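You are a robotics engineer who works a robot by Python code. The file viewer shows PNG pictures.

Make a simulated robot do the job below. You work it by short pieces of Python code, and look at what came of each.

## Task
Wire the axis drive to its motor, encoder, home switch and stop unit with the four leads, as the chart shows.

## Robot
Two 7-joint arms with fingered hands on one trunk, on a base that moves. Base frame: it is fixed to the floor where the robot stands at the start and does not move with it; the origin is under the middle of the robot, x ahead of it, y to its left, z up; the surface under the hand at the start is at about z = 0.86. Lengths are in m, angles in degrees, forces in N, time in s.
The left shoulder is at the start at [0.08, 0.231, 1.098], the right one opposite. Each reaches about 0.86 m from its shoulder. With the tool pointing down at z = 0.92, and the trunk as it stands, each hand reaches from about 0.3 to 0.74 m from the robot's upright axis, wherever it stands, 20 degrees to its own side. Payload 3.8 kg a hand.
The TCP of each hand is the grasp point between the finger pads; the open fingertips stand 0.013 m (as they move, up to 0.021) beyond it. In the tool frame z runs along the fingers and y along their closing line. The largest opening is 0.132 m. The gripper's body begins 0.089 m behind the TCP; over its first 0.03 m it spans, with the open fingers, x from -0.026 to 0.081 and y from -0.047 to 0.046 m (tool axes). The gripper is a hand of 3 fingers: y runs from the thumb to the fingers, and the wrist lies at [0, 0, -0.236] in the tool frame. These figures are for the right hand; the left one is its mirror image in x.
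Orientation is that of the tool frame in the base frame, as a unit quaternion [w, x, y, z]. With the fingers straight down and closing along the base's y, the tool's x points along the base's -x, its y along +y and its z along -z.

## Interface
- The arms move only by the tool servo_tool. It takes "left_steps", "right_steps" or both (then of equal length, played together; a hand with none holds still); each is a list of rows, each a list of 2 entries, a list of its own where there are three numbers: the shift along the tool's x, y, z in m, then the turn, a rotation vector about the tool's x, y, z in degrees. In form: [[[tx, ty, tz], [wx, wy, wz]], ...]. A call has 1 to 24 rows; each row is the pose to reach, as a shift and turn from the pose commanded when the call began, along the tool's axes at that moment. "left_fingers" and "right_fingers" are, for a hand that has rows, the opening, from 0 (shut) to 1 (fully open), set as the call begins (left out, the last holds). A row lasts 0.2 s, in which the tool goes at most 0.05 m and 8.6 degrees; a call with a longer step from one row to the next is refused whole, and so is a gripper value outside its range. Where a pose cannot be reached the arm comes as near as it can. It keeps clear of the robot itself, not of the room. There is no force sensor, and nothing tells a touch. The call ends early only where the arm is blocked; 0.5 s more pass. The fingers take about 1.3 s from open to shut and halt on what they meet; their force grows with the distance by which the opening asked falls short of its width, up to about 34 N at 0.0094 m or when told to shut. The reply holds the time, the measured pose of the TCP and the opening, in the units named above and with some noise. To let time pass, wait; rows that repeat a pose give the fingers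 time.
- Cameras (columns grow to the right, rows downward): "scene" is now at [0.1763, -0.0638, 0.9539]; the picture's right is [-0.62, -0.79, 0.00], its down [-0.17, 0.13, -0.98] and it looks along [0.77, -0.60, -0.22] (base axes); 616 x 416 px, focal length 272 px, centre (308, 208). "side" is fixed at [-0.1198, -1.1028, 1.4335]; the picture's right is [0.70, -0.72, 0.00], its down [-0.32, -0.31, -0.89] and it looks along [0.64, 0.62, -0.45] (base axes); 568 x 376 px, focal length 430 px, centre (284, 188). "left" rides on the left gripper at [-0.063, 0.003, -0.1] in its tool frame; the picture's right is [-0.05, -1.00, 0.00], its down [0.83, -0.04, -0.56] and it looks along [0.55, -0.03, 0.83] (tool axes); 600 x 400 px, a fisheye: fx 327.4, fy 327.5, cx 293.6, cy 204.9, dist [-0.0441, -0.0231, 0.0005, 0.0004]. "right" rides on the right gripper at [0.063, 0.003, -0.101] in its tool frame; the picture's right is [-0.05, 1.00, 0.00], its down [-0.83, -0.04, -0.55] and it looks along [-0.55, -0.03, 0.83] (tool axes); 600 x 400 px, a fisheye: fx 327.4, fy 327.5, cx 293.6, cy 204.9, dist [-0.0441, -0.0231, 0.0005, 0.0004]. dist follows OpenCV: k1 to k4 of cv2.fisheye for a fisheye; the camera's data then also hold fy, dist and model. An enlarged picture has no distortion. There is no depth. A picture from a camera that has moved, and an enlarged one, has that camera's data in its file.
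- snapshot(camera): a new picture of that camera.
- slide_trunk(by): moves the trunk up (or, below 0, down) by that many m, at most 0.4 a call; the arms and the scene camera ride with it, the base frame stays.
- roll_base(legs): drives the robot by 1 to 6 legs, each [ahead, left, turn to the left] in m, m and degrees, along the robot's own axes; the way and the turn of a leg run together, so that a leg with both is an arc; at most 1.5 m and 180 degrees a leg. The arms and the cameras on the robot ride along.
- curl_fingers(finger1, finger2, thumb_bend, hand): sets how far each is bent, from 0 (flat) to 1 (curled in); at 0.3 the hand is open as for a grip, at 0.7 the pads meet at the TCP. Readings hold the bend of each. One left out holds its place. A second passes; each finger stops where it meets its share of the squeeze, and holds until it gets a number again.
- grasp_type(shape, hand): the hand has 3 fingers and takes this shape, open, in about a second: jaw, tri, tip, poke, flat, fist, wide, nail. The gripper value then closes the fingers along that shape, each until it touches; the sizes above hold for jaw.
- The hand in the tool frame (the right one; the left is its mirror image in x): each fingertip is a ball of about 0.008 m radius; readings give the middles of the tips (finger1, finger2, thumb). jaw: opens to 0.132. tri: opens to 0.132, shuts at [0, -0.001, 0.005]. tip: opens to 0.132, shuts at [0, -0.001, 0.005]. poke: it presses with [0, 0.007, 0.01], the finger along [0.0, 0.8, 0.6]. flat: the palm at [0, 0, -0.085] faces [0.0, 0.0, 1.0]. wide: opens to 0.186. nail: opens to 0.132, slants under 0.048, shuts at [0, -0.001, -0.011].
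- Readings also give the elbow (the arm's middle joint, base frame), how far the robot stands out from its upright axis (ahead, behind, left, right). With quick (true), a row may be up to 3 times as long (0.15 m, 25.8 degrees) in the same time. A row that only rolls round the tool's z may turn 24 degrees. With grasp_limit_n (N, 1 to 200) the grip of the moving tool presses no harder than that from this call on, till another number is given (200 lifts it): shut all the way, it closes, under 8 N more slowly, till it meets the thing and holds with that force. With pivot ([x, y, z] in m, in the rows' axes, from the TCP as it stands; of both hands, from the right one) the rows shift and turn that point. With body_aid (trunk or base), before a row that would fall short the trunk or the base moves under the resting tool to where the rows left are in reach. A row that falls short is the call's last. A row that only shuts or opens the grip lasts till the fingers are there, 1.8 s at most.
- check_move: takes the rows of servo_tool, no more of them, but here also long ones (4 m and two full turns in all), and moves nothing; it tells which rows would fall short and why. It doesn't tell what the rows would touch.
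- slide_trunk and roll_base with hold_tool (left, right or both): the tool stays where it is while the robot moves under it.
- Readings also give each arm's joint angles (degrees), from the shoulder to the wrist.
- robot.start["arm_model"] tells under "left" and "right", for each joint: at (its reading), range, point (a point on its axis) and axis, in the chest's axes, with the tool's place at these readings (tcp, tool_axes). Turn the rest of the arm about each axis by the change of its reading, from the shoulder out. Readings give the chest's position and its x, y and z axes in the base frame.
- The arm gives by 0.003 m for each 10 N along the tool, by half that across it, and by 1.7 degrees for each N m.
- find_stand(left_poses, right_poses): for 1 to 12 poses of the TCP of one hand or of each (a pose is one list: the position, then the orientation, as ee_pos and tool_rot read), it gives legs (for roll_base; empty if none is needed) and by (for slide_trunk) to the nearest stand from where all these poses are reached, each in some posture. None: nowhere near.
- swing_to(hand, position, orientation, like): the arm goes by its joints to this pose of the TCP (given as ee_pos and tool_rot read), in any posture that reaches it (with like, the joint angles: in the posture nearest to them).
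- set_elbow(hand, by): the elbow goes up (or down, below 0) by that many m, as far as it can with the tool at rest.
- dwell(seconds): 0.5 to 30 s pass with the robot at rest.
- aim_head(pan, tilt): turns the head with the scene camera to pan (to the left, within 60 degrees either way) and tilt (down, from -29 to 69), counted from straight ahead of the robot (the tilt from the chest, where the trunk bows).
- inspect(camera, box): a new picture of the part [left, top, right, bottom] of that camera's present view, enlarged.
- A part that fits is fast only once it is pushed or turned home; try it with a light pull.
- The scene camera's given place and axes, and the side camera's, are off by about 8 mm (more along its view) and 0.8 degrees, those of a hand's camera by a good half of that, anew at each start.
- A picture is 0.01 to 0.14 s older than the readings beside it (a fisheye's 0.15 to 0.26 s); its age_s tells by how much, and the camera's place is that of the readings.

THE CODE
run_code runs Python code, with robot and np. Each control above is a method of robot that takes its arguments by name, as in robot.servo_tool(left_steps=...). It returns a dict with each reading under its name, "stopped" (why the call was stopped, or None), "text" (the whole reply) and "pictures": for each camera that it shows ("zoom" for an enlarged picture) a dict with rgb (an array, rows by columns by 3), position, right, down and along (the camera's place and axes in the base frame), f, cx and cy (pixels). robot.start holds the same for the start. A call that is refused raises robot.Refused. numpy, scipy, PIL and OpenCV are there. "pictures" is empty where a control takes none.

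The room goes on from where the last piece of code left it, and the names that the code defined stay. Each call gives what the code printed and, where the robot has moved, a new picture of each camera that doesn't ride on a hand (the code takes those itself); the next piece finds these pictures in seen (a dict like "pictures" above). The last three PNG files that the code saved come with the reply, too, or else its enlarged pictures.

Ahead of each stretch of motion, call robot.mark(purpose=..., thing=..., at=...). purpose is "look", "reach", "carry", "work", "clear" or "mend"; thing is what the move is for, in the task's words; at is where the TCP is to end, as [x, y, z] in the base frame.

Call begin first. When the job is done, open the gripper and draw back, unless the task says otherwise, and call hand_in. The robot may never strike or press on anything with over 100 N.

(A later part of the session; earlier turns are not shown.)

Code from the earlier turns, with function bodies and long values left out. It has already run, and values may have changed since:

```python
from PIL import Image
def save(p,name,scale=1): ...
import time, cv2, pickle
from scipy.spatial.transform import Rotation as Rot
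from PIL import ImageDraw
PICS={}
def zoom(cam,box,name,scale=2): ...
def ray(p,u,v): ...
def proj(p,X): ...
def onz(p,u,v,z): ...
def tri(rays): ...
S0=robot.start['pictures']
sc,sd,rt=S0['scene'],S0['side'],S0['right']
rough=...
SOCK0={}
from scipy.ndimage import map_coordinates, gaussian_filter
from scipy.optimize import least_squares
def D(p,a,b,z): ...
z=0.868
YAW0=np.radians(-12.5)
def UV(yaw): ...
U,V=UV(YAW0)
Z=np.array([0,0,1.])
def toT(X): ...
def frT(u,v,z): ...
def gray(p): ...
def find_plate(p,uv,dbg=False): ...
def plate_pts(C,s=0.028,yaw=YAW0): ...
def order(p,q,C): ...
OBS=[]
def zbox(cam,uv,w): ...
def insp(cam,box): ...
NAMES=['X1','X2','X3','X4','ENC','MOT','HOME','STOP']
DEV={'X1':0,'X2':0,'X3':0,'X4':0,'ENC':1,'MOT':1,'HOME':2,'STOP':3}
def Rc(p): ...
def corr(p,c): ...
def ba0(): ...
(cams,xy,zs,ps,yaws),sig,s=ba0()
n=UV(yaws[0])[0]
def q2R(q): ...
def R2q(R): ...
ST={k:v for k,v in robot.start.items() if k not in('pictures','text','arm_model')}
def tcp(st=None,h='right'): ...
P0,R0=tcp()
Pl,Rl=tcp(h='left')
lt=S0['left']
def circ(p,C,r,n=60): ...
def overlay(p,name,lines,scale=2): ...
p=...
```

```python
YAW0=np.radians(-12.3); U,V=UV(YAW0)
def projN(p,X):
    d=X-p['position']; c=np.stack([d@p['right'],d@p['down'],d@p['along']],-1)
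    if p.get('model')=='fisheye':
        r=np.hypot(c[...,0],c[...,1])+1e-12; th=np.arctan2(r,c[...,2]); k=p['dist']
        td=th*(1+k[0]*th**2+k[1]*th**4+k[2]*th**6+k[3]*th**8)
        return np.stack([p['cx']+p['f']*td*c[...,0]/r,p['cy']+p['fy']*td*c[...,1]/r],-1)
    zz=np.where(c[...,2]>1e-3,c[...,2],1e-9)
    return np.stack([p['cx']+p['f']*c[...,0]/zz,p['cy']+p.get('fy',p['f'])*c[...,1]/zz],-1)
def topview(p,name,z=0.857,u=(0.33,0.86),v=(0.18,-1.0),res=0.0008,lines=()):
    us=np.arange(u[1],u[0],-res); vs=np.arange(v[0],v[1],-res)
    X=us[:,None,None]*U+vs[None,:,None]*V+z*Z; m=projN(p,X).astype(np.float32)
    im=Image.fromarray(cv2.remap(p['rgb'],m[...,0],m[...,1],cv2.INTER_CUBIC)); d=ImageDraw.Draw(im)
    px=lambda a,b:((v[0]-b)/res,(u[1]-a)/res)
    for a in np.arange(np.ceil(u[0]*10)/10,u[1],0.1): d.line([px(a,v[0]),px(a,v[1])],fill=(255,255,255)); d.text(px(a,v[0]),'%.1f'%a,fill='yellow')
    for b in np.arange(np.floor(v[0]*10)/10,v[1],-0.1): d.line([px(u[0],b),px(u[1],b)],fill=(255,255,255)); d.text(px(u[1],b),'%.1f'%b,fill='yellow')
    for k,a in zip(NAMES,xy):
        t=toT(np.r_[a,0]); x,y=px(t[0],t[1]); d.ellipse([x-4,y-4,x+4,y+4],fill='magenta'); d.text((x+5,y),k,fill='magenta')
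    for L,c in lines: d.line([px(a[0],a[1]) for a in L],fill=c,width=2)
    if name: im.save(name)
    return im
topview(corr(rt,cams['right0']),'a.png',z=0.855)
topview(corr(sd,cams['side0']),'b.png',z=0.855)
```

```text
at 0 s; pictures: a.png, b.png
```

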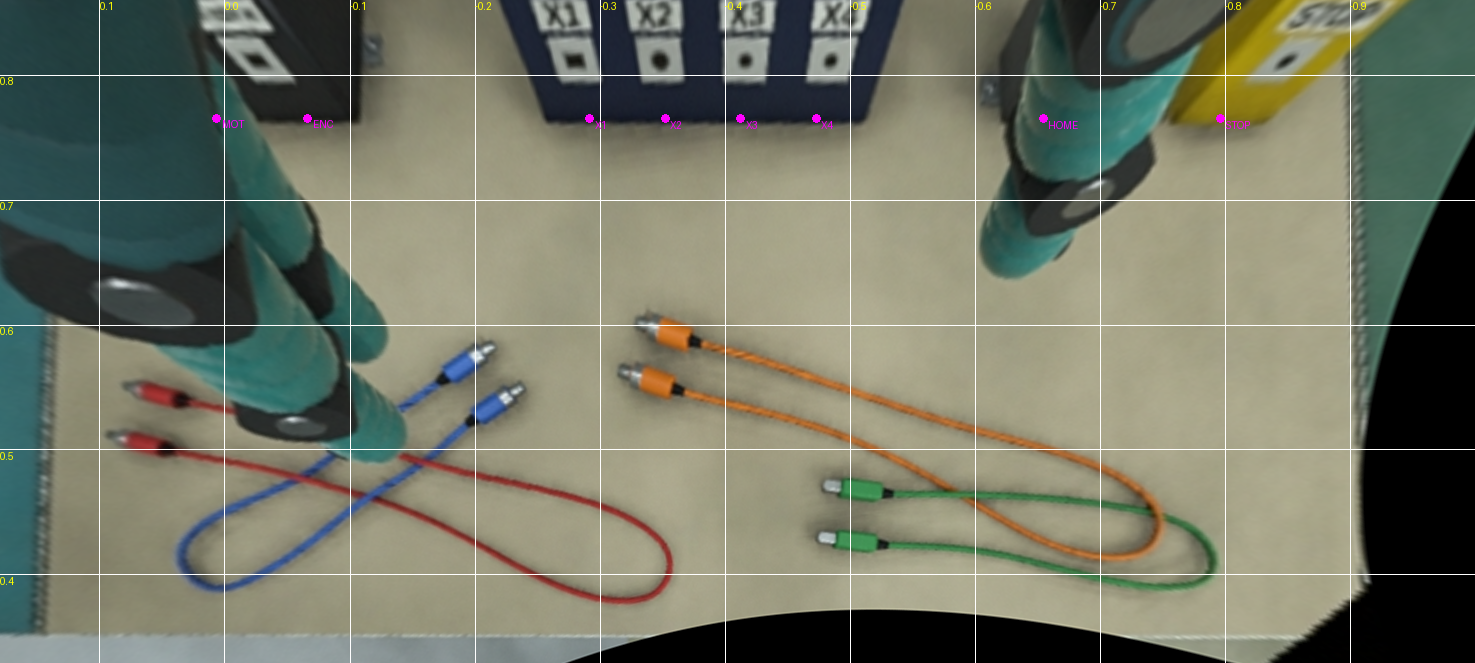

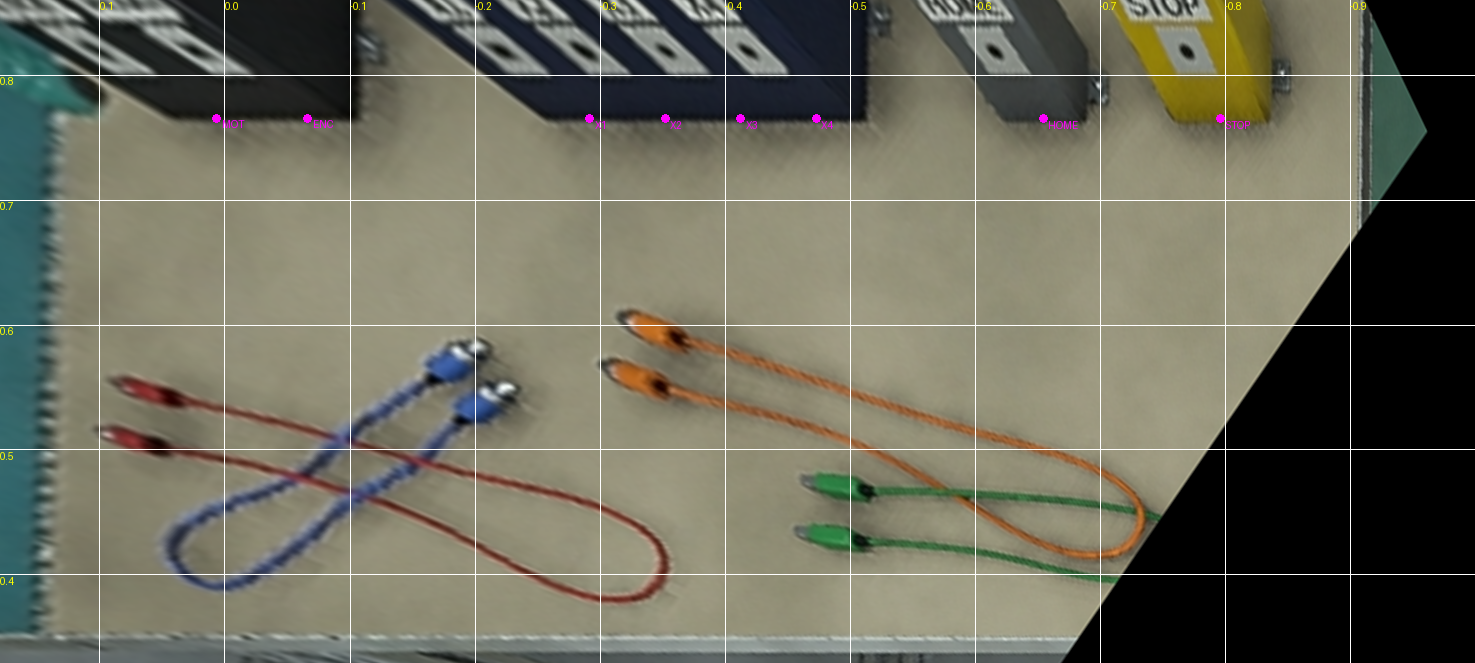

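```python
AM=robot.start['arm_model']['right']
AT=np.array(AM['at']); RNG=np.array(AM['range']); PT=np.array(AM['point']); AX=np.array(AM['axis']); AX/=np.linalg.norm(AX,axis=1)[:,None]
TCP0=np.array(AM['tcp']); TA=np.array(AM['tool_axes']).T
def orth(R): a,_,b=np.linalg.svd(R); return a@b
TA=orth(TA)
def rodr(a,t):
    K=np.array([[0,-a[2],a[1]],[a[2],0,-a[0]],[-a[1],a[0],0]]); return np.eye(3)+np.sin(t)*K+(1-np.cos(t))*K@K
def fk(q,ch):
    R=ch[1].copy(); t=ch[0].copy(); pts=[];axs=[]
    for i in range(7):
        pts.append(R@PT[i]+t); axs.append(R@AX[i]); Ri=rodr(AX[i],np.radians(q[i]-AT[i]))
        t=t+R@(PT[i]-Ri@PT[i]); R=R@Ri
    return R@TCP0+t,R@TA,np.array(pts),np.array(axs)
def chest(st=None):
    st=st or ST; return np.array(st['chest position']),orth(np.array(st['chest axes']).T)
CH0=chest()
P,R,pts,_=fk(ST['right_joint angles'],CH0); print(P,R,pts)
def chest_at(u,v,hd,dz=0):
    Rz=rodr(Z,np.radians(hd)); return frT(u,v,0)+Rz@CH0[0]+dz*Z,Rz@CH0[1]
def ik(P,R,ch,q0,n=60,pull=None):
    q=np.array(q0,float)
    for it in range(n):
        p,r,pts,axs=fk(q,ch); e=np.r_[P-p,0.2*Rot.from_matrix(R@r.T).as_rotvec()]
        J=np.vstack([np.cross(axs,p-pts).T,0.2*axs.T]); Ji=J.T@np.linalg.inv(J@J.T+1e-4*np.eye(6))
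        m=RNG.mean(1); w=(RNG[:,1]-RNG[:,0])/2; g=-((q-m)/w)**7*0.15
        dq=Ji@e+((np.eye(7)-Ji@J)@g if it<n-8 else 0); dq*=min(1,0.3/np.abs(dq).max())
        q=np.clip(q+np.degrees(dq),RNG[:,0]+1,RNG[:,1]-1)
        if np.linalg.norm(e)<1e-5 and np.abs(dq).max()<1e-3: break
    p,r,pts,axs=fk(q,ch)
    return q,np.linalg.norm(P-p),np.degrees(Rot.from_matrix(R@r.T).magnitude()),pts
RD=np.diag([-1.,1,-1])
def handR(yaw,tilt=10,roll=0):
    """plug direction yaw in the table frame; tilt: wrist drawn back; roll>0: wrist to the plug's right"""
    return rodr(Z,np.radians(yaw)+YAW0)@rodr(np.array([1.,0,0]),np.radians(roll))@rodr(np.array([0,1.,0]),np.radians(-tilt))@RD
print(handR(0,10,81).T@np.array([U,V,Z]).T)
q0=np.array(ST['right_joint angles'])
T={'o2':(frT(.592,-.36,.87),handR(75)),'MOT':(frT(.744,.009,.905),handR(0)),'g2':(frT(.468,-.51,.87),handR(86,10,-9)),'g1':(frT(.426,-.51,.87),handR(86,10,-9)),
'ENCs':(frT(.744,-.0635,.90),handR(0,10,81)),'X1s':(frT(.744,-.289,.90),handR(0,10,81)),'X2':(frT(.744,-.35,.905),handR(0)),'b':(frT(.565,-.185,.87),handR(-56)),'X4':(frT(.744,-.47,.905),handR(0)),'r1':(frT(.505,.06,.87),handR(75)),'HOME':(frT(.744,-.652,.905),handR(0)),'STOP':(frT(.744,-.793,.905),handR(0))}
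for stand in((0.08,0.0,0),(0.08,-0.05,0),(0.08,-0.4,0)):
    print('stand',stand); ch=chest_at(*stand)
    for k,(P,R) in T.items():
        q,e,a,pts=ik(P,R,ch,q0); print('  %5s'%k,np.round(q).astype(int),'err %.3f %.1f'%(e,a),'elbow',toT(pts[3]))
```

```text
[ 0.3633 -0.476   1.142 ] [[-1.     -0.0007  0.001 ]
 [-0.0007  1.      0.0001]
 [-0.001   0.0001 -1.    ]] [[ 0.059  -0.1737  1.0648]
 [ 0.0748 -0.2409  1.0635]
 [ 0.0654 -0.3037  1.1364]
 [ 0.073  -0.4504  1.3104]
 [ 0.1632 -0.4716  1.3471]
 [ 0.3631 -0.476   1.3783]
 [ 0.3632 -0.476   1.3234]]
[[-0.9848  0.1715 -0.0272]
 [ 0.      0.1564  0.9877]
 [ 0.1736  0.9727 -0.1541]]
stand (0.08, 0.0, 0)
     o2 [ 61 117 -48 107 -62  65  38] err 0.000 0.0 elbow [ 0.3121 -0.4993  1.1863]
    MOT [-51 146  81  70 -76  76 150] err 0.194 20.7 elbow [ 0.4601 -0.3492  1.1778]
     g2 [ 84 143 -93 111 -52  53 -10] err 0.000 0.0 elbow [ 0.1667 -0.4909  1.232 ]
     g1 [ 76 146 -94 117 -45  48 -19] err 0.025 3.7 elbow [ 0.1643 -0.4769  1.2532]
   ENCs [-64 146  49  67  52  61  46] err 0.032 3.1 elbow [ 0.4642 -0.3692  1.1208]
    X1s [ 56  72 -23  46 -23  86  82] err 0.000 0.0 elbow [ 0.415  -0.4517  0.9808]
     X2 [-33 136  40  70 -55  64 106] err 0.000 0.0 elbow [ 0.4166 -0.403   1.2057]
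      b [  1 146   2 123 -31  28 171] err 0.021 25.6 elbow [ 0.3688 -0.3688  1.2925]
     X4 [-37 134  31  53 -42  66  83] err 0.000 0.0 elbow [ 0.4134 -0.4171  1.1906]
     r1 [-48 146  83 114 -78  63 111] err 0.093 13.5 elbow [ 0.4567 -0.347   1.1892]
   HOME [  85   82  -19   21 -120   93   56] err 0.036 3.3 elbow [ 0.4423 -0.4417  1.0943]
   STOP [  86   86  -13   18 -131   89   37] err 0.119 19.1 elbow [ 0.4286 -0.4523  1.1127]
stand (0.08, -0.05, 0)
     o2 [ 55 111 -36 111 -68  69  49] err 0.000 0.0 elbow [ 0.3306 -0.5498  1.1658]
    MOT [-50 146  82  69 -77  76 154] err 0.246 26.0 elbow [ 0.4595 -0.3988  1.1798]
     g2 [ 87 144 -90 121 -58  52   2] err 0.000 0.0 elbow [ 0.1596 -0.5409  1.2298]
     g1 [ 81 146 -91 126 -53  48  -6] err 0.035 5.8 elbow [ 0.159  -0.5312  1.2454]
   ENCs [-65 146  55  69  51  54  46] err 0.059 5.5 elbow [ 0.465  -0.4181  1.1187]
    X1s [ 52  71 -17  58 -27  77  86] err 0.000 0.0 elbow [ 0.4059 -0.504   0.9668]
     X2 [-35 138  46  74 -59  64 114] err 0.000 0.0 elbow [ 0.4259 -0.4393  1.2062]
      b [ -1 146   7 121 -25  27 171] err 0.005 30.8 elbow [ 0.3727 -0.4162  1.291 ]
     X4 [-33 134  34  62 -49  64  94] err 0.000 0.0 elbow [ 0.4105 -0.4651  1.1996]
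     r1 [-48 146  84 110 -79  63 114] err 0.150 20.4 elbow [ 0.4568 -0.3969  1.1892]
   HOME [  97   79  -49   11 -100   88   57] err 0.002 0.7 elbow [ 0.4672 -0.4627  1.1076]
   STOP [  83   85  -13   19 -126   92   45] err 0.091 11.1 elbow [ 0.4295 -0.503   1.1018]
stand (0.08, -0.4, 0)
     o2 [-50 146  81  98 -73  64  93] err 0.099 12.7 elbow [ 0.4595 -0.7488  1.18  ]
    MOT [-44 146  76  65 -73  70 171] err 0.595 48.1 elbow [ 0.4526 -0.7457  1.2002]
     g2 [-22 132  52 142 -86  54  97] err 0.000 0.0 elbow [ 0.3918 -0.8165  1.227 ]
     g1 [-22 130  55 143 -89  56 106] err 0.052 7.0 elbow [ 0.3869 -0.8236  1.2247]
   ENCs [-65 146  79  75  78  19  17] err 0.400 32.2 elbow [ 0.467  -0.7612  1.1284]
    X1s [-65 146  67  72  53  39  43] err 0.164 14.3 elbow [ 0.4663 -0.7643  1.1231]
     X2 [-51 146  82  69 -77  76 153] err 0.236 25.0 elbow [ 0.4597 -0.7489  1.1794]
      b [ -8 146  20 106   9  21 171] err 0.308 62.5 elbow [ 0.3914 -0.7583  1.279 ]
     X4 [-50 146  78  71 -75  74 142] err 0.113 12.4 elbow [ 0.46   -0.7495  1.1778]
     r1 [-42 146  85  92 -80  59 136] err 0.535 58.5 elbow [ 0.4494 -0.744   1.2086]
   HOME [-38 141  52  75 -62  65 121] err 0.000 0.0 elbow [ 0.4374 -0.7727  1.2038]
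   STOP [-33 134  36  66 -52  64  99] err 0.000 0.0 elbow [ 0.4117 -0.8115  1.2027]
at 0 s; pictures: none, as the robot has not moved
```

```python
p=corr(sd,cams['side0']); L=[]
for zz,c in((0.855,'red'),(0.80,'yellow'),(0.95,'cyan')):
    for rr in (0.15,0.2,0.25):
        L.append((projN(p,np.array([[rr*np.cos(t),rr*np.sin(t),zz] for t in np.linspace(-1.5,0.9,30)])),c))
overlay(p,'a.png',L,2.5)
p=S0['left']; L=[]
for zz,c in((0.855,'red'),(0.95,'cyan')):
    for rr in (0.15,0.2,0.25):
        L.append((projN(p,np.array([[rr*np.cos(t),rr*np.sin(t),zz] for t in np.linspace(-1.5,1.5,30)])),c))
overlay(p,'b.png',L,2)
```

```text
at 0 s; pictures: a.png, b.png
```

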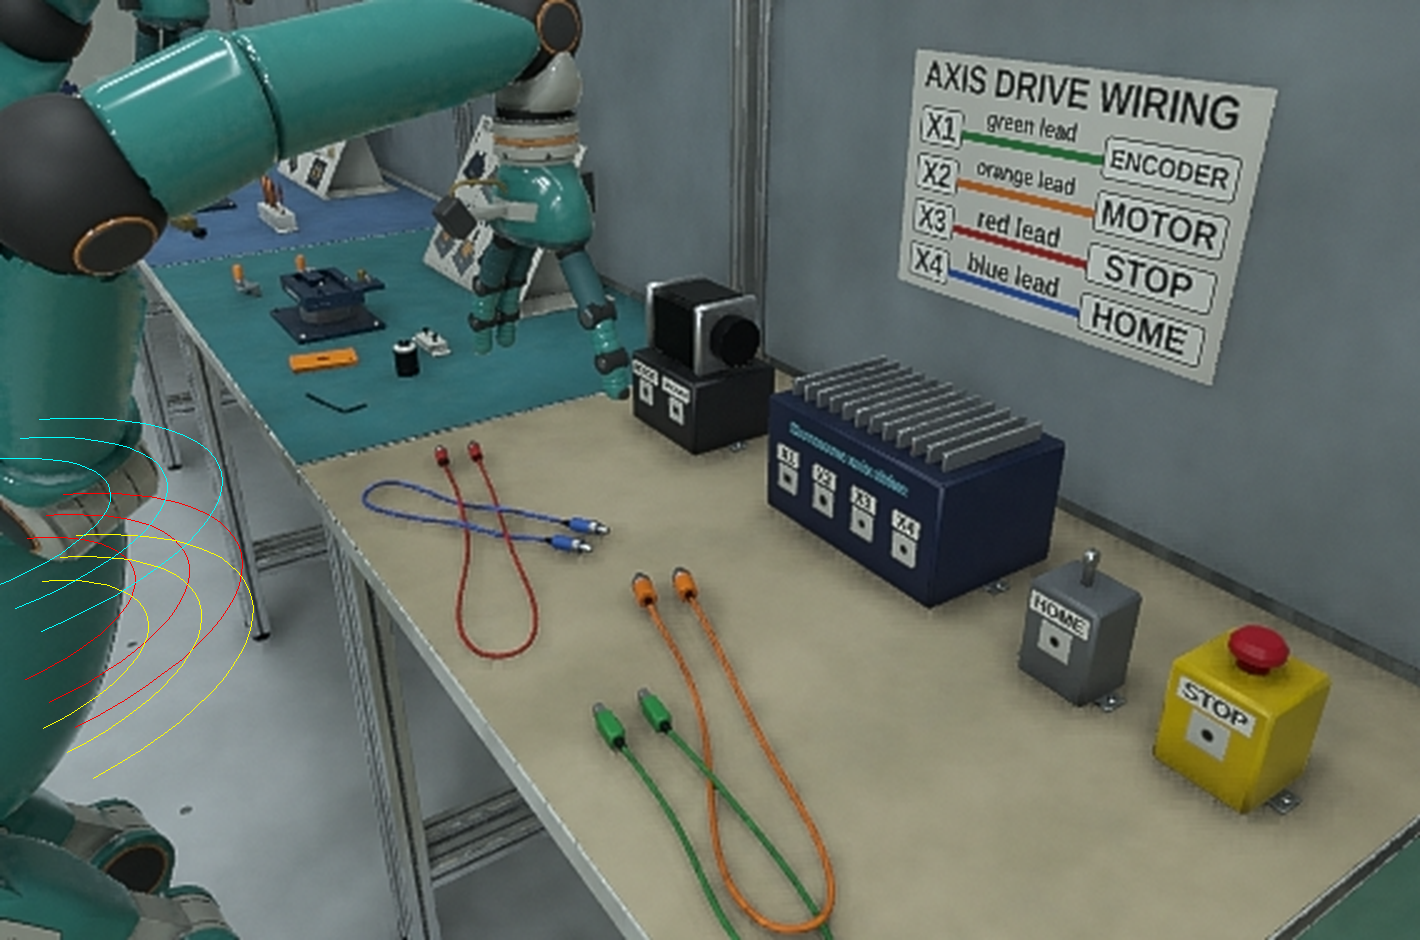

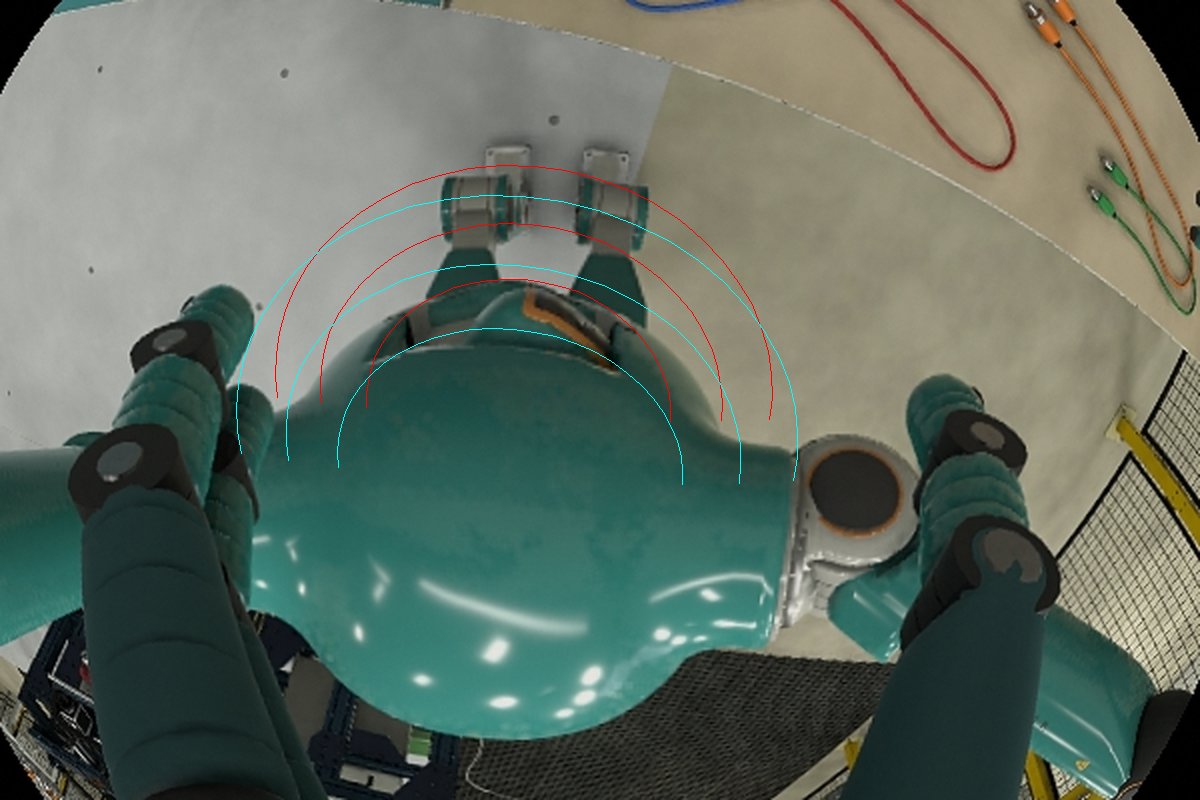

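```python
def rodrN(a,t):
    K=np.array([[0,-a[2],a[1]],[a[2],0,-a[0]],[-a[1],a[0],0]]); return np.eye(3)+np.sin(t)[:,None,None]*K+(1-np.cos(t))[:,None,None]*(K@K)
def fkN(Q,ch):
    n=len(Q); R=np.tile(ch[1],(n,1,1)); t=np.tile(ch[0],(n,1)); pts=np.zeros((n,7,3)); axs=np.zeros((n,7,3))
    for i in range(7):
        pts[:,i]=R@PT[i]+t; axs[:,i]=R@AX[i]; Ri=rodrN(AX[i],np.radians(Q[:,i]-AT[i]))
        t=t+np.einsum('nij,nj->ni',R,PT[i]-Ri@PT[i]); R=R@Ri
    return R@TCP0+t,R@TA,pts,axs
rng=np.random.default_rng(0)
def ikN(P,R,ch,n=120,its=45):
    Q=RNG[:,0]+(RNG[:,1]-RNG[:,0])*np.random.default_rng(1).random((n,7))
    for it in range(its):
        p,r,pts,axs=fkN(Q,ch); e=np.c_[P-p,0.2*Rot.from_matrix(R@r.transpose(0,2,1)).as_rotvec()]
        J=np.concatenate([np.cross(axs,p[:,None]-pts),0.2*axs],2).transpose(0,2,1)
        dq=(J.transpose(0,2,1)@np.linalg.solve(J@J.transpose(0,2,1)+3e-4*np.eye(6),e[...,None]))[...,0]
        dq*=np.minimum(1,0.5/(np.abs(dq).max(1)+1e-9))[:,None]
        Q=np.clip(Q+np.degrees(dq),RNG[:,0],RNG[:,1])
    p,r,pts,axs=fkN(Q,ch); e=np.linalg.norm(np.c_[P-p,0.2*Rot.from_matrix(R@r.transpose(0,2,1)).as_rotvec()],axis=1)
    ok=(e<1e-3)&(pts[:,3,2]>0.96); mg=np.minimum(Q-RNG[:,0],RNG[:,1]-Q).min(1)
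    return Q[ok],mg[ok],pts[ok]
T['o1']=(frT(.553,-.35,.87),handR(75))
T['X3']=(frT(.744,-.41,.905),handR(0))
t0=time.time()
G1=['o2','MOT','g2','g1','ENCs','X1s','X2','b','r1','X3','X4']
print('              '+''.join('%6s'%k for k in G1))
for hd in (-12,0,15):
  for v in (0.0,0.1,0.17,0.24):
    ch=chest_at(0.10,v,hd); row=''
    for k in G1:
        Q,mg,pts=ikN(*T[k],ch); row+='%6s'%('%d'%mg.max() if len(mg) else '-')
    print('hd %3d v %5.2f'%(hd,v),row)
print(time.time()-t0)
```

```text
o2   MOT    g2    g1  ENCs   X1s    X2     b    r1    X3    X4
hd -12 v  0.00     39    38    32    27    68    29    42    24    32    41    41
hd -12 v  0.10     39    40    30    31    54     -    41    22    20    40    25
hd -12 v  0.17     37    41    33    27    41     -    39    24    14    14     -
hd -12 v  0.24     35    40    34    32    25     -     -    30    13     -     -
hd   0 v  0.00     37    39    30    26    59    34    41    15    21    41    41
hd   0 v  0.10     29    40    34    33    57     -    40    20     9    40    38
hd   0 v  0.17     30    40    31    33    45     -    40    22    11    38     -
hd   0 v  0.24     31    41    33    29    31     -    36    28     9     -     -
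hd  15 v  0.00     27    39    32    31    49    33    32     9     7    34    35
hd  15 v  0.10     33    38    29    30    56     -    35     9     3    35    32
hd  15 v  0.17     33    38    29    30    44     -    34    13     -    33     -
hd  15 v  0.24     32    37    15    19    30     -    34    19     -     -     -
9.827286958694458
at 0 s; pictures: none, as the robot has not moved
```

```python
ch=chest_at(0.10,0.0,-6)
for k in G1:
    Q,mg,pts=ikN(*T[k],ch,n=300); print(k)
    idx=np.argsort(pts[:,3,2]); shown=[]
    for i in idx:
        if mg[i]>6 and all(np.abs(Q[i]-s).max()>45 for s in shown):
            shown.append(Q[i]); 
            if abs(Q[i][4])<150 and Q[i][5]>0: print('    ',np.round(Q[i]).astype(int),'mg %d'%mg[i],'elbow',toT(pts[i,3]))
def pose7(P,R): return [float(a) for a in P]+R2q(R)
for ks in (['o2','MOT','g2','g1','ENCs','X1s','X2'],G1,['X4','HOME','STOP','X3'],['b','X4','HOME']):
    r=robot.find_stand(right_poses=[pose7(*T[k]) for k in ks]); print(ks,r['text'])
```

```text
o2
     [ 39  75  10 106 -93 107  49] mg 7 elbow [ 0.3328 -0.5158  0.9839]
     [117   5  98 109  96 107 -67] mg 7 elbow [ 0.5161 -0.1107  1.0612]
     [ 62 106 -39 108 -70  74  44] mg 36 elbow [ 0.3129 -0.5243  1.1451]
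     [107 108 -87 109 -70  71  43] mg 35 elbow [ 0.314  -0.5204  1.1603]
     [-54 114  73 101 -68  70  41] mg 11 elbow [ 0.3119 -0.5141  1.1635]
     [ 150  107 -133  108  -71   68   42] mg 14 elbow [ 0.3151 -0.5162  1.1728]
     [-12 116  28 103 -62  66  40] mg 30 elbow [ 0.3139 -0.5072  1.1822]
     [152  25 136 108  65  62 -60] mg 11 elbow [ 0.4779 -0.1718  1.2666]
MOT
     [ 103   31  -43   68 -120  106  146] mg 8 elbow [ 0.5338 -0.2159  1.0364]
     [126  41 -90  69 -82  80 151] mg 21 elbow [ 0.5283 -0.233   1.1564]
     [149 -16 138  68  70  71  82] mg 7 elbow [0.4064 0.0229 1.1736]
g2
     [ -5  65  58 111 -94 108  11] mg 7 elbow [ 0.163  -0.5413  0.9631]
     [ 111   33  101  113   95  109 -112] mg 6 elbow [ 0.5334 -0.2698  1.0694]
     [ 123  141 -107  113  -73   72    3] mg 6 elbow [ 0.1327 -0.5314  1.1382]
     [-58  81  73 110 -72  70   7] mg 8 elbow [ 0.133  -0.5482  1.1436]
     [ 76 139 -83 113 -50  51  -9] mg 8 elbow [ 0.1691 -0.4997  1.24  ]
     [164  54 121 112  57  52 -98] mg 6 elbow [ 0.4203 -0.3357  1.3101]
g1
     [-13  60  64 117 -91 108  10] mg 7 elbow [ 0.121  -0.5357  0.9633]
     [ 129   41  109  118   82   88 -120] mg 25 elbow [ 0.5167 -0.2892  1.1737]
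ENCs
     [ 69  63 -43  79 -27  47  91] mg 65 elbow [ 0.4389 -0.4305  0.9655]
     [ 95  71 -89  80  18  45  61] mg 58 elbow [ 0.4659 -0.4258  1.0615]
     [ 123   63 -137   79   56   59   39] mg 10 elbow [ 0.4968 -0.3676  1.1398]
X1s
     [ 61  65 -18  48 -35  87  87] mg 28 elbow [ 0.4117 -0.4556  0.9606]
     [ 77  77 -68  49   3  82  70] mg 32 elbow [ 0.4234 -0.4668  1.0288]
     [  99   76 -114   49   31   86   57] mg 29 elbow [ 0.448  -0.4469  1.075 ]
X2
     [107   9  76  81 117 109  39] mg 6 elbow [ 0.5212 -0.1427  1.0219]
     [  77   70  -23   80 -109  104  115] mg 11 elbow [ 0.4422 -0.4486  1.0295]
     [105  85 -74  81 -85  82 118] mg 33 elbow [ 0.4259 -0.4623  1.1301]
     [-56 137  78  69 -73  74 112] mg 9 elbow [ 0.4163 -0.431   1.1635]
     [138  14 122  81  77  73  34] mg 24 elbow [ 0.5068 -0.1291  1.1841]
     [ 146   79 -136   81  -61   61  111] mg 11 elbow [ 0.4259 -0.4233  1.2231]
b
     [  86   70  -46  125  -96  108 -136] mg 7 elbow [ 0.4589 -0.4329  1.047 ]
     [ 124   79  -94  125  -87   83 -136] mg 18 elbow [ 0.4484 -0.4267  1.1713]
r1
     [  92   34  -47  117 -104  106  115] mg 8 elbow [ 0.5207 -0.2513  0.9804]
     [132  48 -94 118 -82  63 117] mg 26 elbow [ 0.5162 -0.265   1.1896]
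X3
     [  73   71  -15   74 -113  105  105] mg 10 elbow [ 0.4306 -0.4592  1.0245]
     [105  18  77  75 119 108  36] mg 6 elbow [ 0.5309 -0.1923  1.0262]
     [108  88 -81  75 -81  79 108] mg 36 elbow [ 0.4106 -0.4728  1.1403]
     [-58 135  78  62 -71  74 102] mg 8 elbow [ 0.4067 -0.4439  1.1594]
     [136  23 123  75  75  73  32] mg 24 elbow [ 0.5175 -0.1805  1.1863]
     [ 145   83 -138   74  -59   62  101] mg 9 elbow [ 0.4154 -0.4391  1.2145]
X4
     [  72   71   -8   65 -118  105   94] mg 9 elbow [ 0.4272 -0.462   1.0225]
     [102  28  74  66 126 109  36] mg 6 elbow [ 0.5313 -0.252   1.0262]
     [ 93  88 -60  66 -86  84  98] mg 30 elbow [ 0.4053 -0.4822  1.1124]
     [-60 134  76  52 -67  75  91] mg 6 elbow [ 0.4053 -0.4473  1.154 ]
     [129  31 116  66  80  79  29] mg 30 elbow [ 0.5275 -0.2289  1.1601]
     [ 125   89 -110   66  -68   72   95] mg 37 elbow [ 0.4057 -0.468   1.1696]
['o2', 'MOT', 'g2', 'g1', 'ENCs', 'X1s', 'X2'] legs: [[0.075, -0.075, 0.0], [0.0, 0.0, 15.0]]
by: -0.1
['o2', 'MOT', 'g2', 'g1', 'ENCs', 'X1s', 'X2', 'b', 'r1', 'X3', 'X4'] legs: [[0.075, -0.075, 0.0], [0.0, 0.0, 15.0]]
by: 0.0
['X4', 'HOME', 'STOP', 'X3'] legs: [[0.15, -0.3, 0.0]]
by: 0.0
['b', 'X4', 'HOME'] legs: [[0.15, -0.225, 0.0]]
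by: 0.0
at 0 s; pictures: scene, side
```

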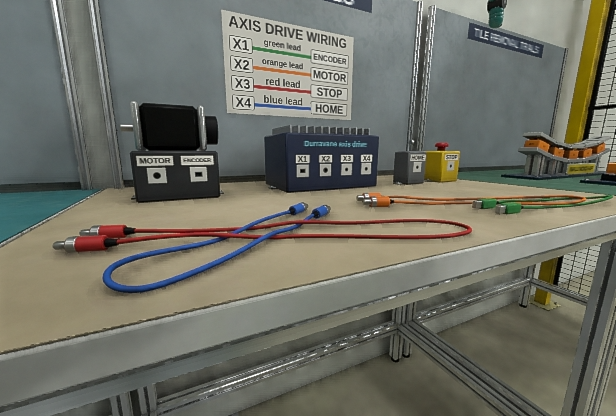

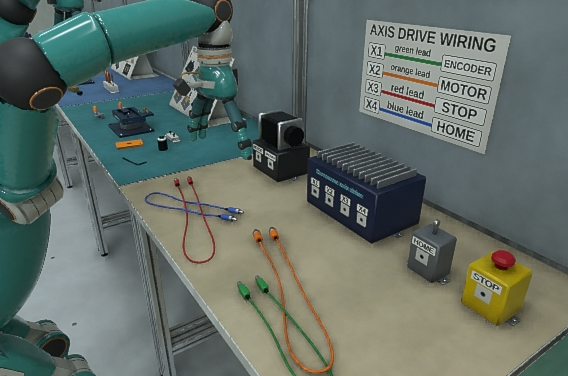

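```python
Pm,Rm=fk(AT,CH0)[:2]
MP=Rm.T@(rt['position']-Pm); MR=Rm.T@orth(Rc(rt)); print(MP,MR)
def upd(r):
    global ST
    for k,v in r.items():
        if k not in('pictures','text','stopped'): ST[k]=v
    if r.get('stopped'): print('STOPPED:',r['stopped'])
    return r
def snap(cam='right'):
    p=robot.snapshot(camera=cam)['pictures'][cam]; p['cam']=cam; return p
def tcp_of(p):
    R=orth(Rc(p))@MR.T; return np.array(p['position'])-R@MP,R
def now(): return tcp_of(snap())
def ang(R):
    """yaw (table), tilt, roll of a right-hand orientation"""
    a=Rot.from_matrix(rodr(Z,-YAW0)@R@RD.T).as_euler('ZXY',degrees=True); return np.array([a[0],-a[2],a[1]])
def status():
    P,R=now(); print('t',ST['clock'],'tcp(T)',toT(P),'yaw/tilt/roll',np.round(ang(R),2),'w',ST['right_gripper_width'],'q',ST['right_joint angles'],'elbow',toT(np.array(ST['right_elbow'])))
    return P,R
robot.mark(purpose='reach',thing='orange lead, first plug',at=[0.461,-0.497,1.142])
r=upd(robot.roll_base(legs=[[0.098,-0.021,0]])); print(r['text']); status()
```

```text
[ 0.063   0.0034 -0.1011] [[-0.0517 -0.8305 -0.5547]
 [ 0.9987 -0.043  -0.0287]
 [-0.     -0.5554  0.8316]]
clock: 1.8
left_ee_pos: [0.3962, -0.0732, 1.2727]
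left_tool_rot: [0.0, 0.0, 1.0, 0.0]
left_gripper_width: 0.1318
left_shape: jaw
left_bend: [0.3, 0.3, 0.3]
left_fingertips: [[-0.0114, 0.074, 0.0056], [0.0122, 0.0738, 0.005], [0.0005, -0.0752, 0.004]]
left_joint angles: [169.3, 34.8, -73.3, 69.2, -40.0, 115.2, -2.8]
left_elbow: [0.3655, 0.1859, 1.3603]
right_ee_pos: [0.4599, -0.4978, 1.1428]
right_tool_rot: [0.001, 0.0, 1.0, 0.0]
right_gripper_width: 0.1319
right_shape: jaw
right_bend: [0.3, 0.3, 0.3]
right_fingertips: [[0.0121, 0.0741, 0.0056], [-0.0125, 0.074, 0.0048], [-0.0004, -0.0748, 0.0033]]
right_joint angles: [46.1, 143.4, -16.2, 88.0, -40.7, 98.8, 88.7]
right_elbow: [0.1694, -0.4723, 1.3126]
trunk travel left (down, up): [-0.375, 0.107]
robot x, y, heading: [0.0931, -0.0234, 0.1]
stands out: [0.4, 0.28, 0.291, 0.562]
chest position: [0.1378, -0.0208, 1.0739]
chest axes: [[0.8931, -0.0001, -0.4498], [0.0, 1.0, -0.0001], [0.4498, 0.0001, 0.8931]]
head pan, tilt: [-38.1, 12.4]
t 1.8 tcp(T) [ 0.5546 -0.3878  1.1424] yaw/tilt/roll [12.26  0.14 -0.01] w 0.1319 q [46.1, 143.4, -16.2, 88.0, -40.7, 98.8, 88.7] elbow [ 0.2661 -0.4254  1.3126]
at 2 s; pictures: scene, side
```

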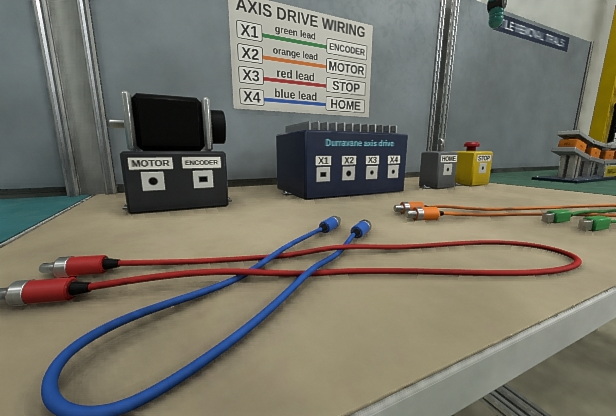

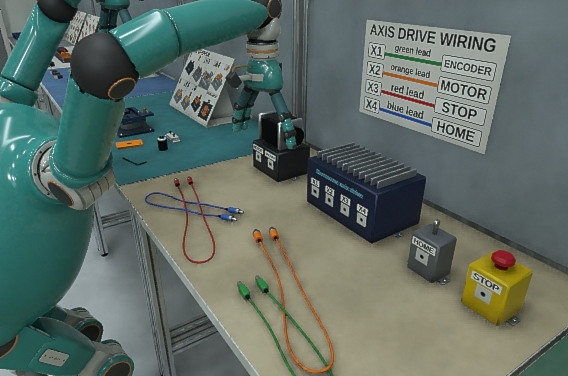

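```python
CAL={'scene':cams['scene0'].copy(),'side':cams['side0'].copy(),'right':cams['right0'].copy()}
SOCK={k:np.r_[a,zs] for k,a in zip(NAMES,xy)}; PS=ps; YAWS=yaws.copy()
for o in OBS: o['cam']=o['grp'][:-1]; o['view']=o['grp']
VIEW=[0]
def cc(p): return corr(p,CAL[p['cam']])
def collect(cam,keys=None,verbose=True):
    VIEW[0]+=1; p0=snap(cam); pc=cc(p0); H,W=p0['rgb'].shape[:2]; got=[]
    for k in keys or NAMES:
        C=SOCK[k]; d=C-pc['position']
        if d@pc['along']<0.3*np.linalg.norm(d) or d@U<0.15*np.linalg.norm(d): continue
        e=projN(pc,plate_pts(C,PS)); uv=e.mean(0)
        if e.min()<4 or e[:,0].max()>W-4 or e[:,1].max()>H-4: continue
        w=max(100 if cam!='right' else 70,2.2*np.ptp(e,axis=0).max()); w=min(w,380)
        try: p=insp(cam,zbox(cam,uv,w))
        except robot.Refused as ex: print(k,ex); continue
        ez=projN(cc(p),plate_pts(C,PS)); f=find_plate(p,ez.mean(0))
        if f is None: continue
        q=order(cc(p),f[0],C); dev=(q-q.mean(0))-(ez-ez.mean(0))
        if np.abs(dev).max()>0.06*np.ptp(ez,axis=0).max()+1.5: continue
        OBS.append(dict(p={a:b for a,b in p.items() if a!='rgb'},k=k,q=q,cam=cam,view=cam+str(VIEW[0])))
        got.append('%s(%.1f,%.1f mm)'%((k,)+tuple((q-ez).mean(0)/p['f']*(d@pc['along'])*1000)))
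    if verbose: print(cam,got)
    return p0
EXTRA=[]  # further residual functions of (cal, table z)
def ba(verbose=True):
    global SOCK,PS,YAWS
    views=sorted({o['view'] for o in OBS if o['cam']!='side'}); cn=['scene','side','right']
    def unpack(x):
        return {g:x[6*i:6*i+6] for i,g in enumerate(cn)},x[18:34].reshape(8,2),x[34],x[35],x[36:40],{v:x[40+6*i:46+6*i] for i,v in enumerate(views)}
    pre=[(orth(Rc(o['p'])),np.array(o['p']['position'])) for o in OBS]
    def res(x):
        cal,xy,z,s,yaws,vw=unpack(x); r=[]; cache={}
        for o,(R,t) in zip(OBS,pre):
            i=NAMES.index(o['k']); key=o['view']
            if key not in cache:
                c=cal[o['cam']]+vw.get(key,0); cache[key]=(c[:3],Rot.from_rotvec(c[3:]).as_matrix())
            dt,dR=cache[key]; p=o['p']; P=(plate_pts(np.r_[xy[i],z],s,yaws[DEV[o['k']]])-t-R@dt)@(R@dR)
            uv=np.c_[p['cx']+p['f']*P[:,0]/P[:,2],p['cy']+p['f']*P[:,1]/P[:,2]]
            e=uv-o['q']; m=e.mean(0); r+=list((e-m).ravel()/1.2)+list(m/0.5)
        for g,sg in(('scene',1),('side',1),('right',.9)):
            r+=list(cal[g][:3]/(np.array([.005,.005,.008])*sg))+list(cal[g][3:]/(np.radians(.7)*sg))
        for v in views: r+=list(vw[v][:3]/1e-4)+list(vw[v][3:]/np.radians(.02))
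        n=UV(yaws[0])[0][:2]; r+=[(xy[i]-xy[0])@n/1e-4 for i in(1,2,3)]
        r.append((xy[5]-xy[4])@UV(yaws[1])[0][:2]/1e-4); r+=list((yaws[1:]-yaws[0])/np.radians(.3))
        for f in EXTRA: r+=list(f(cal))
        return np.array(r)
    x0=np.r_[CAL['scene'],CAL['side'],CAL['right'],np.array([SOCK[k][:2] for k in NAMES]).ravel(),SOCK['X1'][2],PS,YAWS,np.zeros(6*len(views))]
    s=least_squares(res,x0,x_scale=1e-3,loss='soft_l1',f_scale=2,max_nfev=25); sg=unpack(np.sqrt(np.diag(np.linalg.inv(s.jac.T@s.jac))))
    cal,xy_,z,PS,YAWS,vw=unpack(s.x); CAL.update(cal); SOCK={k:np.r_[a,z] for k,a in zip(NAMES,xy_)}
    if verbose:
        print('rms %.2f'%np.sqrt(np.mean(s.fun**2)),'plate %.4f'%PS,'yaws',np.degrees(YAWS),'z %.4f +- %.4f'%(z,sg[2]))
        for g in cn: print(' ',g,np.round(cal[g][:3]*1000,2),np.round(np.degrees(cal[g][3:]),2),'+-',np.round(sg[0][g][:3]*1000,2),np.round(np.degrees(sg[0][g][3:]),2))
        print(' ',{k:np.round(toT(v)[:2],4).tolist() for k,v in SOCK.items()})
        print('  view dev mm/deg',np.round(max(np.abs(v[:3]).max() for v in vw.values())*1000,2),np.round(np.degrees(max(np.abs(v[3:]).max() for v in vw.values())),3))
p1=collect('right'); collect('scene'); ba()
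PICS['r1']=p1
PICS['r1_or']=insp('right',zbox('right',projN(cc(p1),frT(.575,-.355,.865)),90))
def rel(P0,R0,P,R): return [[float(a) for a in R0.T@(P-P0)],[float(a) for a in Rot.from_matrix(R0.T@R).as_rotvec(degrees=True)]]
def check(poses):
    P0,R0=now(); r=robot.check_move(right_steps=[rel(P0,R0,P,R) for P,R in poses]); print(r['text'])
check([(frT(.592,-.37,.95),handR(75,8)),(frT(.592,-.36,.87),handR(75,8)),(frT(.62,-.28,.93),handR(70,8)),(frT(.69,-.02,.93),handR(10,8)),(frT(.744,.009,.905),handR(0,8)),(frT(.70,.009,.98),handR(0,8)),(frT(.468,-.51,.95),handR(86,8)),(frT(.468,-.51,.87),handR(86,8)),(frT(.744,-.289,.905),handR(0,8))])
save(p1,'a.png',2)
```

```text
right ['X1(0.8,0.8 mm)', 'X2(0.1,0.6 mm)', 'X3(-0.5,0.5 mm)', 'X4(-1.2,0.4 mm)', 'STOP(-5.4,-0.5 mm)']
scene ['X1(0.2,-0.9 mm)', 'X2(0.4,-0.8 mm)', 'X3(0.4,-0.8 mm)', 'X4(0.5,-0.8 mm)', 'ENC(-0.2,-0.8 mm)', 'MOT(-0.3,-0.9 mm)', 'HOME(0.7,-0.9 mm)', 'STOP(0.7,-0.9 mm)']
rms 1.10 plate 0.0291 yaws [-12.5621 -12.4861 -12.6082 -12.6934] z 0.9086 +- 0.0038
  scene [ 4.93 -2.79  4.59] [ 0.38 -0.24 -0.2 ] +- [3.63 3.77 4.11] [0.15 0.12 0.08]
  side [ 0.26 -2.46 11.23] [-0.04  0.35  0.66] +- [3.84 4.07 4.96] [0.19 0.17 0.25]
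  right [ 1.82 -3.52  1.67] [0.78 0.21 0.1 ] +- [3.31 3.6  4.1 ] [0.19 0.09 0.12]
  {'X1': [0.7629, -0.2915], 'X2': [0.7626, -0.3513], 'X3': [0.7624, -0.411], 'X4': [0.7621, -0.4707], 'ENC': [0.7642, -0.0682], 'MOT': [0.7644, 0.0038], 'HOME': [0.7613, -0.6495], 'STOP': [0.7607, -0.7885]}
  view dev mm/deg 0.25 0.026
every row is in reach
right fingertips at the last pose, as now bent (base frame): [[0.671, -0.366, 0.898], [0.694, -0.371, 0.902], [0.651, -0.514, 0.901]]
at 2 s; pictures: scene, side, a.png
```

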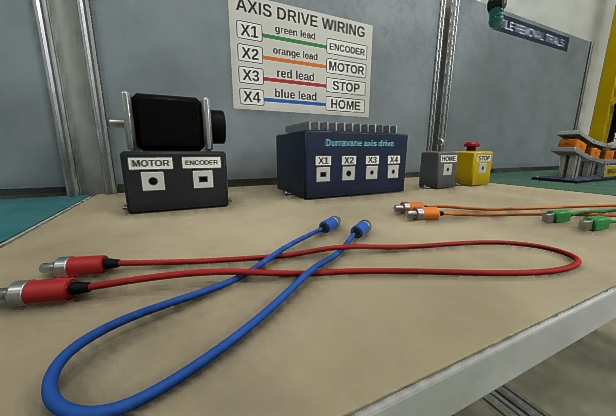

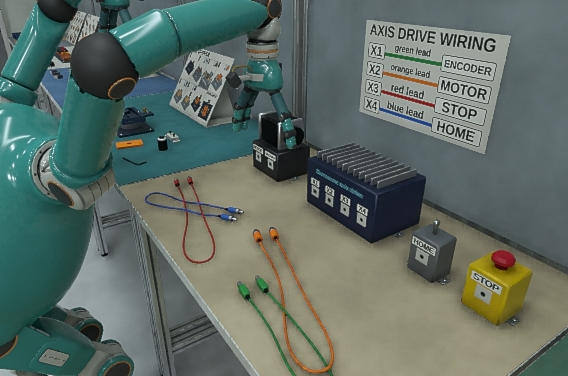

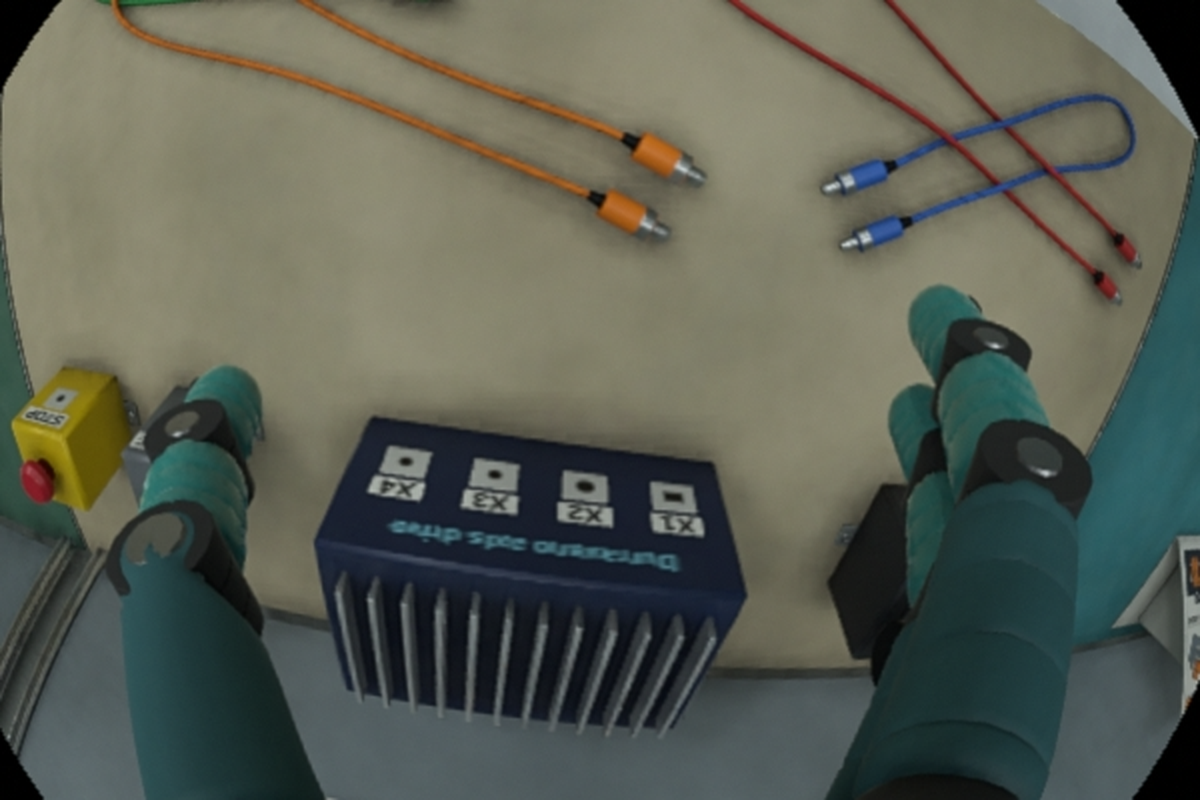

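```python
TIPOBS=[]
for nm,fi,pts in(('r0_fa',2,[(550,399),(640,412),(720,447),(780,495),(822,570),(834,650)]),('r0_fb',0,[(400,322),(470,305),(330,378),(290,440),(281,490)]),('r0_fb',1,[(330,737),(255,755),(200,805),(175,870)])):
    TIPOBS.append(({a:b for a,b in PICS[nm].items() if a!='rgb'},np.array(robot.start['right_fingertips'][fi]),np.array(pts)/2))
def tipres(cal):
    r=[]
    for p,t,pts in TIPOBS:
        P,R=tcp_of(p); C=P+R@t; pc=corr(p,cal['right'])
        for u,v in pts:
            o,d=ray(pc,u,v); r.append((np.linalg.norm(np.cross(C-o,d))-0.008)/0.0007)
    return r
EXTRA[:]=[tipres]; ba(); print(np.array(tipres(CAL))*0.7)
# ---- round plug model: s=0 at the shoulder, + toward the pin
DIM={'orange':dict(rb=.0100,rp=.0055,rr=.0102,L=.032,pin=.012),'blue':dict(rb=.0083,rp=.0043,rr=.0085,L=.032,pin=.012)}
DIM['red']=DIM['blue']
def axis(yaw,pitch): return np.cos(pitch)*(np.cos(yaw)*U+np.sin(yaw)*V)+np.sin(pitch)*Z
def rmodel(S,a,dm,cam):
    """edge samples: list of (point, tangent, outward, tag)"""
    out=[]; e=cam-S; e0=e-(e@a)*a; dist=np.linalg.norm(e0); n1=e0/dist; n2=np.cross(a,n1); sc_=e@a
    def side(r,s0,s1,n,tag):
        th=np.arccos(r/dist)
        for sg in(1,-1):
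            w=np.cos(th)*n1+sg*np.sin(th)*n2
            for s in np.linspace(s0,s1,n): out.append((S+s*a+r*w,a,w,tag))
    def arc(r,s,t0,t1,n,o,tag):
        for t in np.radians(np.linspace(t0,t1,n)):
            w=np.cos(t)*n1+np.sin(t)*n2; out.append((S+s*a+r*w,np.cross(a,w),o*a,tag))
    L=dm['L']; side(dm['rb'],-L+.003,-.0105,10,'body'); side(dm['rr'],-.008,-.002,3,'ring')
    hid=max(0,-sc_/dist)*(dm['rr']*0.9-0.0)  # part of the pin's sides hidden behind the ring
    s0=min(max(.002,hid*0.95),.0075); side(dm['rp'],s0,dm['pin']-.0028,5,'pin')
    arc(dm['rr'],-dm.get('s1',.0088),-60,60,11,1,'seam')
    # rounded end of the pin: silhouette of a torus of tube radius k
    k=dm.get('k',.0022); c=S+(dm['pin']-k)*a; vd=(c-cam)/np.linalg.norm(c-cam); sgn=1 if sc_<dm['pin'] else -1
    for t in np.radians(np.linspace(-55,55,9)):
        w=sgn*np.cos(t)*n1+np.sin(t)*n2; tg=np.cross(a,w); n=np.cross(tg,vd); n/=np.linalg.norm(n); n*=np.sign(n@a)
        out.append((c+(dm['rp']-k)*w+k*n,tg,n,'tip'))
    return out
def edges(p,mod,rng_px,skip=None):
    pc=cc(p); im=p.setdefault('_s',gaussian_filter(p['rgb'].astype(float),(1.0,1.0,0))); H,W=im.shape[:2]; E=[]
    s=np.arange(-rng_px,rng_px+.01,0.5)
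    for i,(X,tg,w,tag) in enumerate(mod):
        if skip and skip(p,X,tag): continue
        a,b,c=projN(pc,np.array([X,X+tg*1e-4,X+w*1e-4])); t=(b-a)/np.linalg.norm(b-a); n=np.array([t[1],-t[0]]); n*=np.sign(n@(c-a))
        if min(a)<4 or a[0]>W-5 or a[1]>H-5: continue
        pr=0
        for o in(-2,0,2):
            P=a+o*t+s[:,None]*n; pr=pr+np.stack([map_coordinates(im[...,ch],[P[:,1],P[:,0]],order=1,mode='nearest') for ch in range(3)],1)/3
        g=np.gradient(pr,axis=0); gm=np.linalg.norm(g,axis=1)
        if tag in('body','seam','gb'): gm=np.linalg.norm(g-g.mean(1,keepdims=True),axis=1)*2
        j=np.argmax(gm*np.exp(-0.5*(s/(0.9*rng_px))**2))
        if gm[j]<1.5 or j<2 or j>len(s)-3: continue
        lo,hi=max(j-3,0),min(j+4,len(s)); ww=np.clip(gm[lo:hi]-0.6*gm[j],0,None); E.append((i,a+n*(ww@s[lo:hi])/ww.sum(),n))
    return E
def fit_round(pics,S,yaw,pitch,dm,free=(),zprior=None,pprior=None,skip=None,ranges=(22,12,7,4),verbose=True):
    dm=dict(dm); x=np.r_[S,yaw,pitch,[dm[k] for k in free]]
    def model(x,p):
        d=dict(dm); d.update(zip(free,x[5:])); return rmodel(x[:3],axis(x[3],x[4]),d,cc(p)['position'])
    for rg in ranges:
        Es=[edges(p,model(x,p),rg,skip) for p in pics]; pcs=[cc(p) for p in pics]
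        def res(x):
            r=[]
            for p,pc,E in zip(pics,pcs,Es):
                if not E: continue
                m=model(x,p); uv=projN(pc,np.array([m[i][0] for i,_,_ in E])); r+=list(((uv-np.array([e[1] for e in E]))*np.array([e[2] for e in E])).sum(1))
            if zprior: r.append((x[2]-zprior[0])/zprior[1])
            if pprior: r.append((x[4]-pprior[0])/pprior[1])
            return np.array(r)
        s=least_squares(res,x,x_scale=np.r_[[1e-4]*3,1e-2,1e-2,[1e-4]*len(free)],loss='cauchy',f_scale=max(1,rg/5)); x=s.x
    sg=np.sqrt(np.diag(np.linalg.pinv(s.jac.T@s.jac)))
    if verbose: print('S(T)',toT(x[:3]),'yaw %.2f pitch %.2f'%tuple(np.degrees(x[3:5])),dict(zip(free,np.round(x[5:]*1000,2))),'med %.2f n %d'%(np.median(np.abs(s.fun)),len(s.fun)),'sig',np.round(sg[:3]*1000,2),np.round(np.degrees(sg[3:5]),2))
    for p,E in zip(pics,Es): p['_m']=projN(cc(p),np.array([m[0] for m in model(x,p)])); p['_e']=np.array([e[1] for e in E])
    return x
def show(pics,name,scale=1.5):
    ims=[]
    for p in pics:
        im=Image.fromarray(p['rgb']); im=im.resize((int(im.width*scale),int(im.height*scale)),Image.LANCZOS); d=ImageDraw.Draw(im)
        for key,c in(('_e','cyan'),('_m','magenta')):
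            for a in p.get(key,[]): x,y=(a+0.5)*scale-0.5; d.ellipse([x-1.5,y-1.5,x+1.5,y+1.5],fill=c)
        ims.append(im)
    o=Image.new('RGB',(sum(i.width for i in ims),max(i.height for i in ims))); x=0
    for i in ims: o.paste(i,(x,0)); x+=i.width
    o.save(name)
p=cc(PICS['r0_or']); A=onz(p,(607+530)/4,(780+945)/4,0.871); B=onz(p,(310+228)/4,(632+808)/4,0.871); d=toT(A-B); print(toT(A),np.degrees(np.arctan2(d[1],d[0])))
pS=insp('side',zbox('side',projN(cc(sd),A),80)); 
pics=[PICS['r0_or'],PICS['r1_or']]
DIM['orange'].update(s1=.0088,k=.0022)
x=fit_round(pics,A,np.arctan2(d[1],d[0]),0,DIM['orange'],free=('rb','rp','rr','s1'),pprior=(0,0.01))
show(pics,'a.png')
```

```text
rms 1.10 plate 0.0291 yaws [-12.3909 -12.3246 -12.4407 -12.5323] z 0.9112 +- 0.0015
  scene [ 4.8  -5.67  6.48] [ 0.41 -0.35 -0.22] +- [1.1  2.11 1.4 ] [0.15 0.11 0.07]
  side [ 2.38 -3.71  9.12] [0.04 0.35 0.43] +- [3.08 3.7  3.25] [0.17 0.16 0.23]
  right [0.71 0.35 0.68] [ 0.78  0.26 -0.03] +- [0.39 0.51 0.64] [0.18 0.09 0.11]
  {'X1': [0.7657, -0.2915], 'X2': [0.7656, -0.3513], 'X3': [0.7655, -0.4111], 'X4': [0.7655, -0.4708], 'ENC': [0.7663, -0.0681], 'MOT': [0.7663, 0.0038], 'HOME': [0.7652, -0.6499], 'STOP': [0.765, -0.7892]}
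  view dev mm/deg 0.26 0.031
[ 1.0969  0.7107  0.3648  0.1499 -0.1905 -0.3056 -1.0638 -1.4034 -0.7504 -0.044   0.4173  0.0054  0.3231  0.28    0.2422]
[ 0.5996 -0.3386  0.871 ] 71.11188246204954
Traceback (most recent call last):
  File "code19", line 84, in <module>
    pS=insp('side',zbox('side',projN(cc(sd),A),80));
                                     ~~^^^^
  File "code18", line 6, in cc
    def cc(p): return corr(p,CAL[p['cam']])
                                 ~^^^^^^^
KeyError: 'cam'
at 2 s; pictures: none, as the robot has not moved
```

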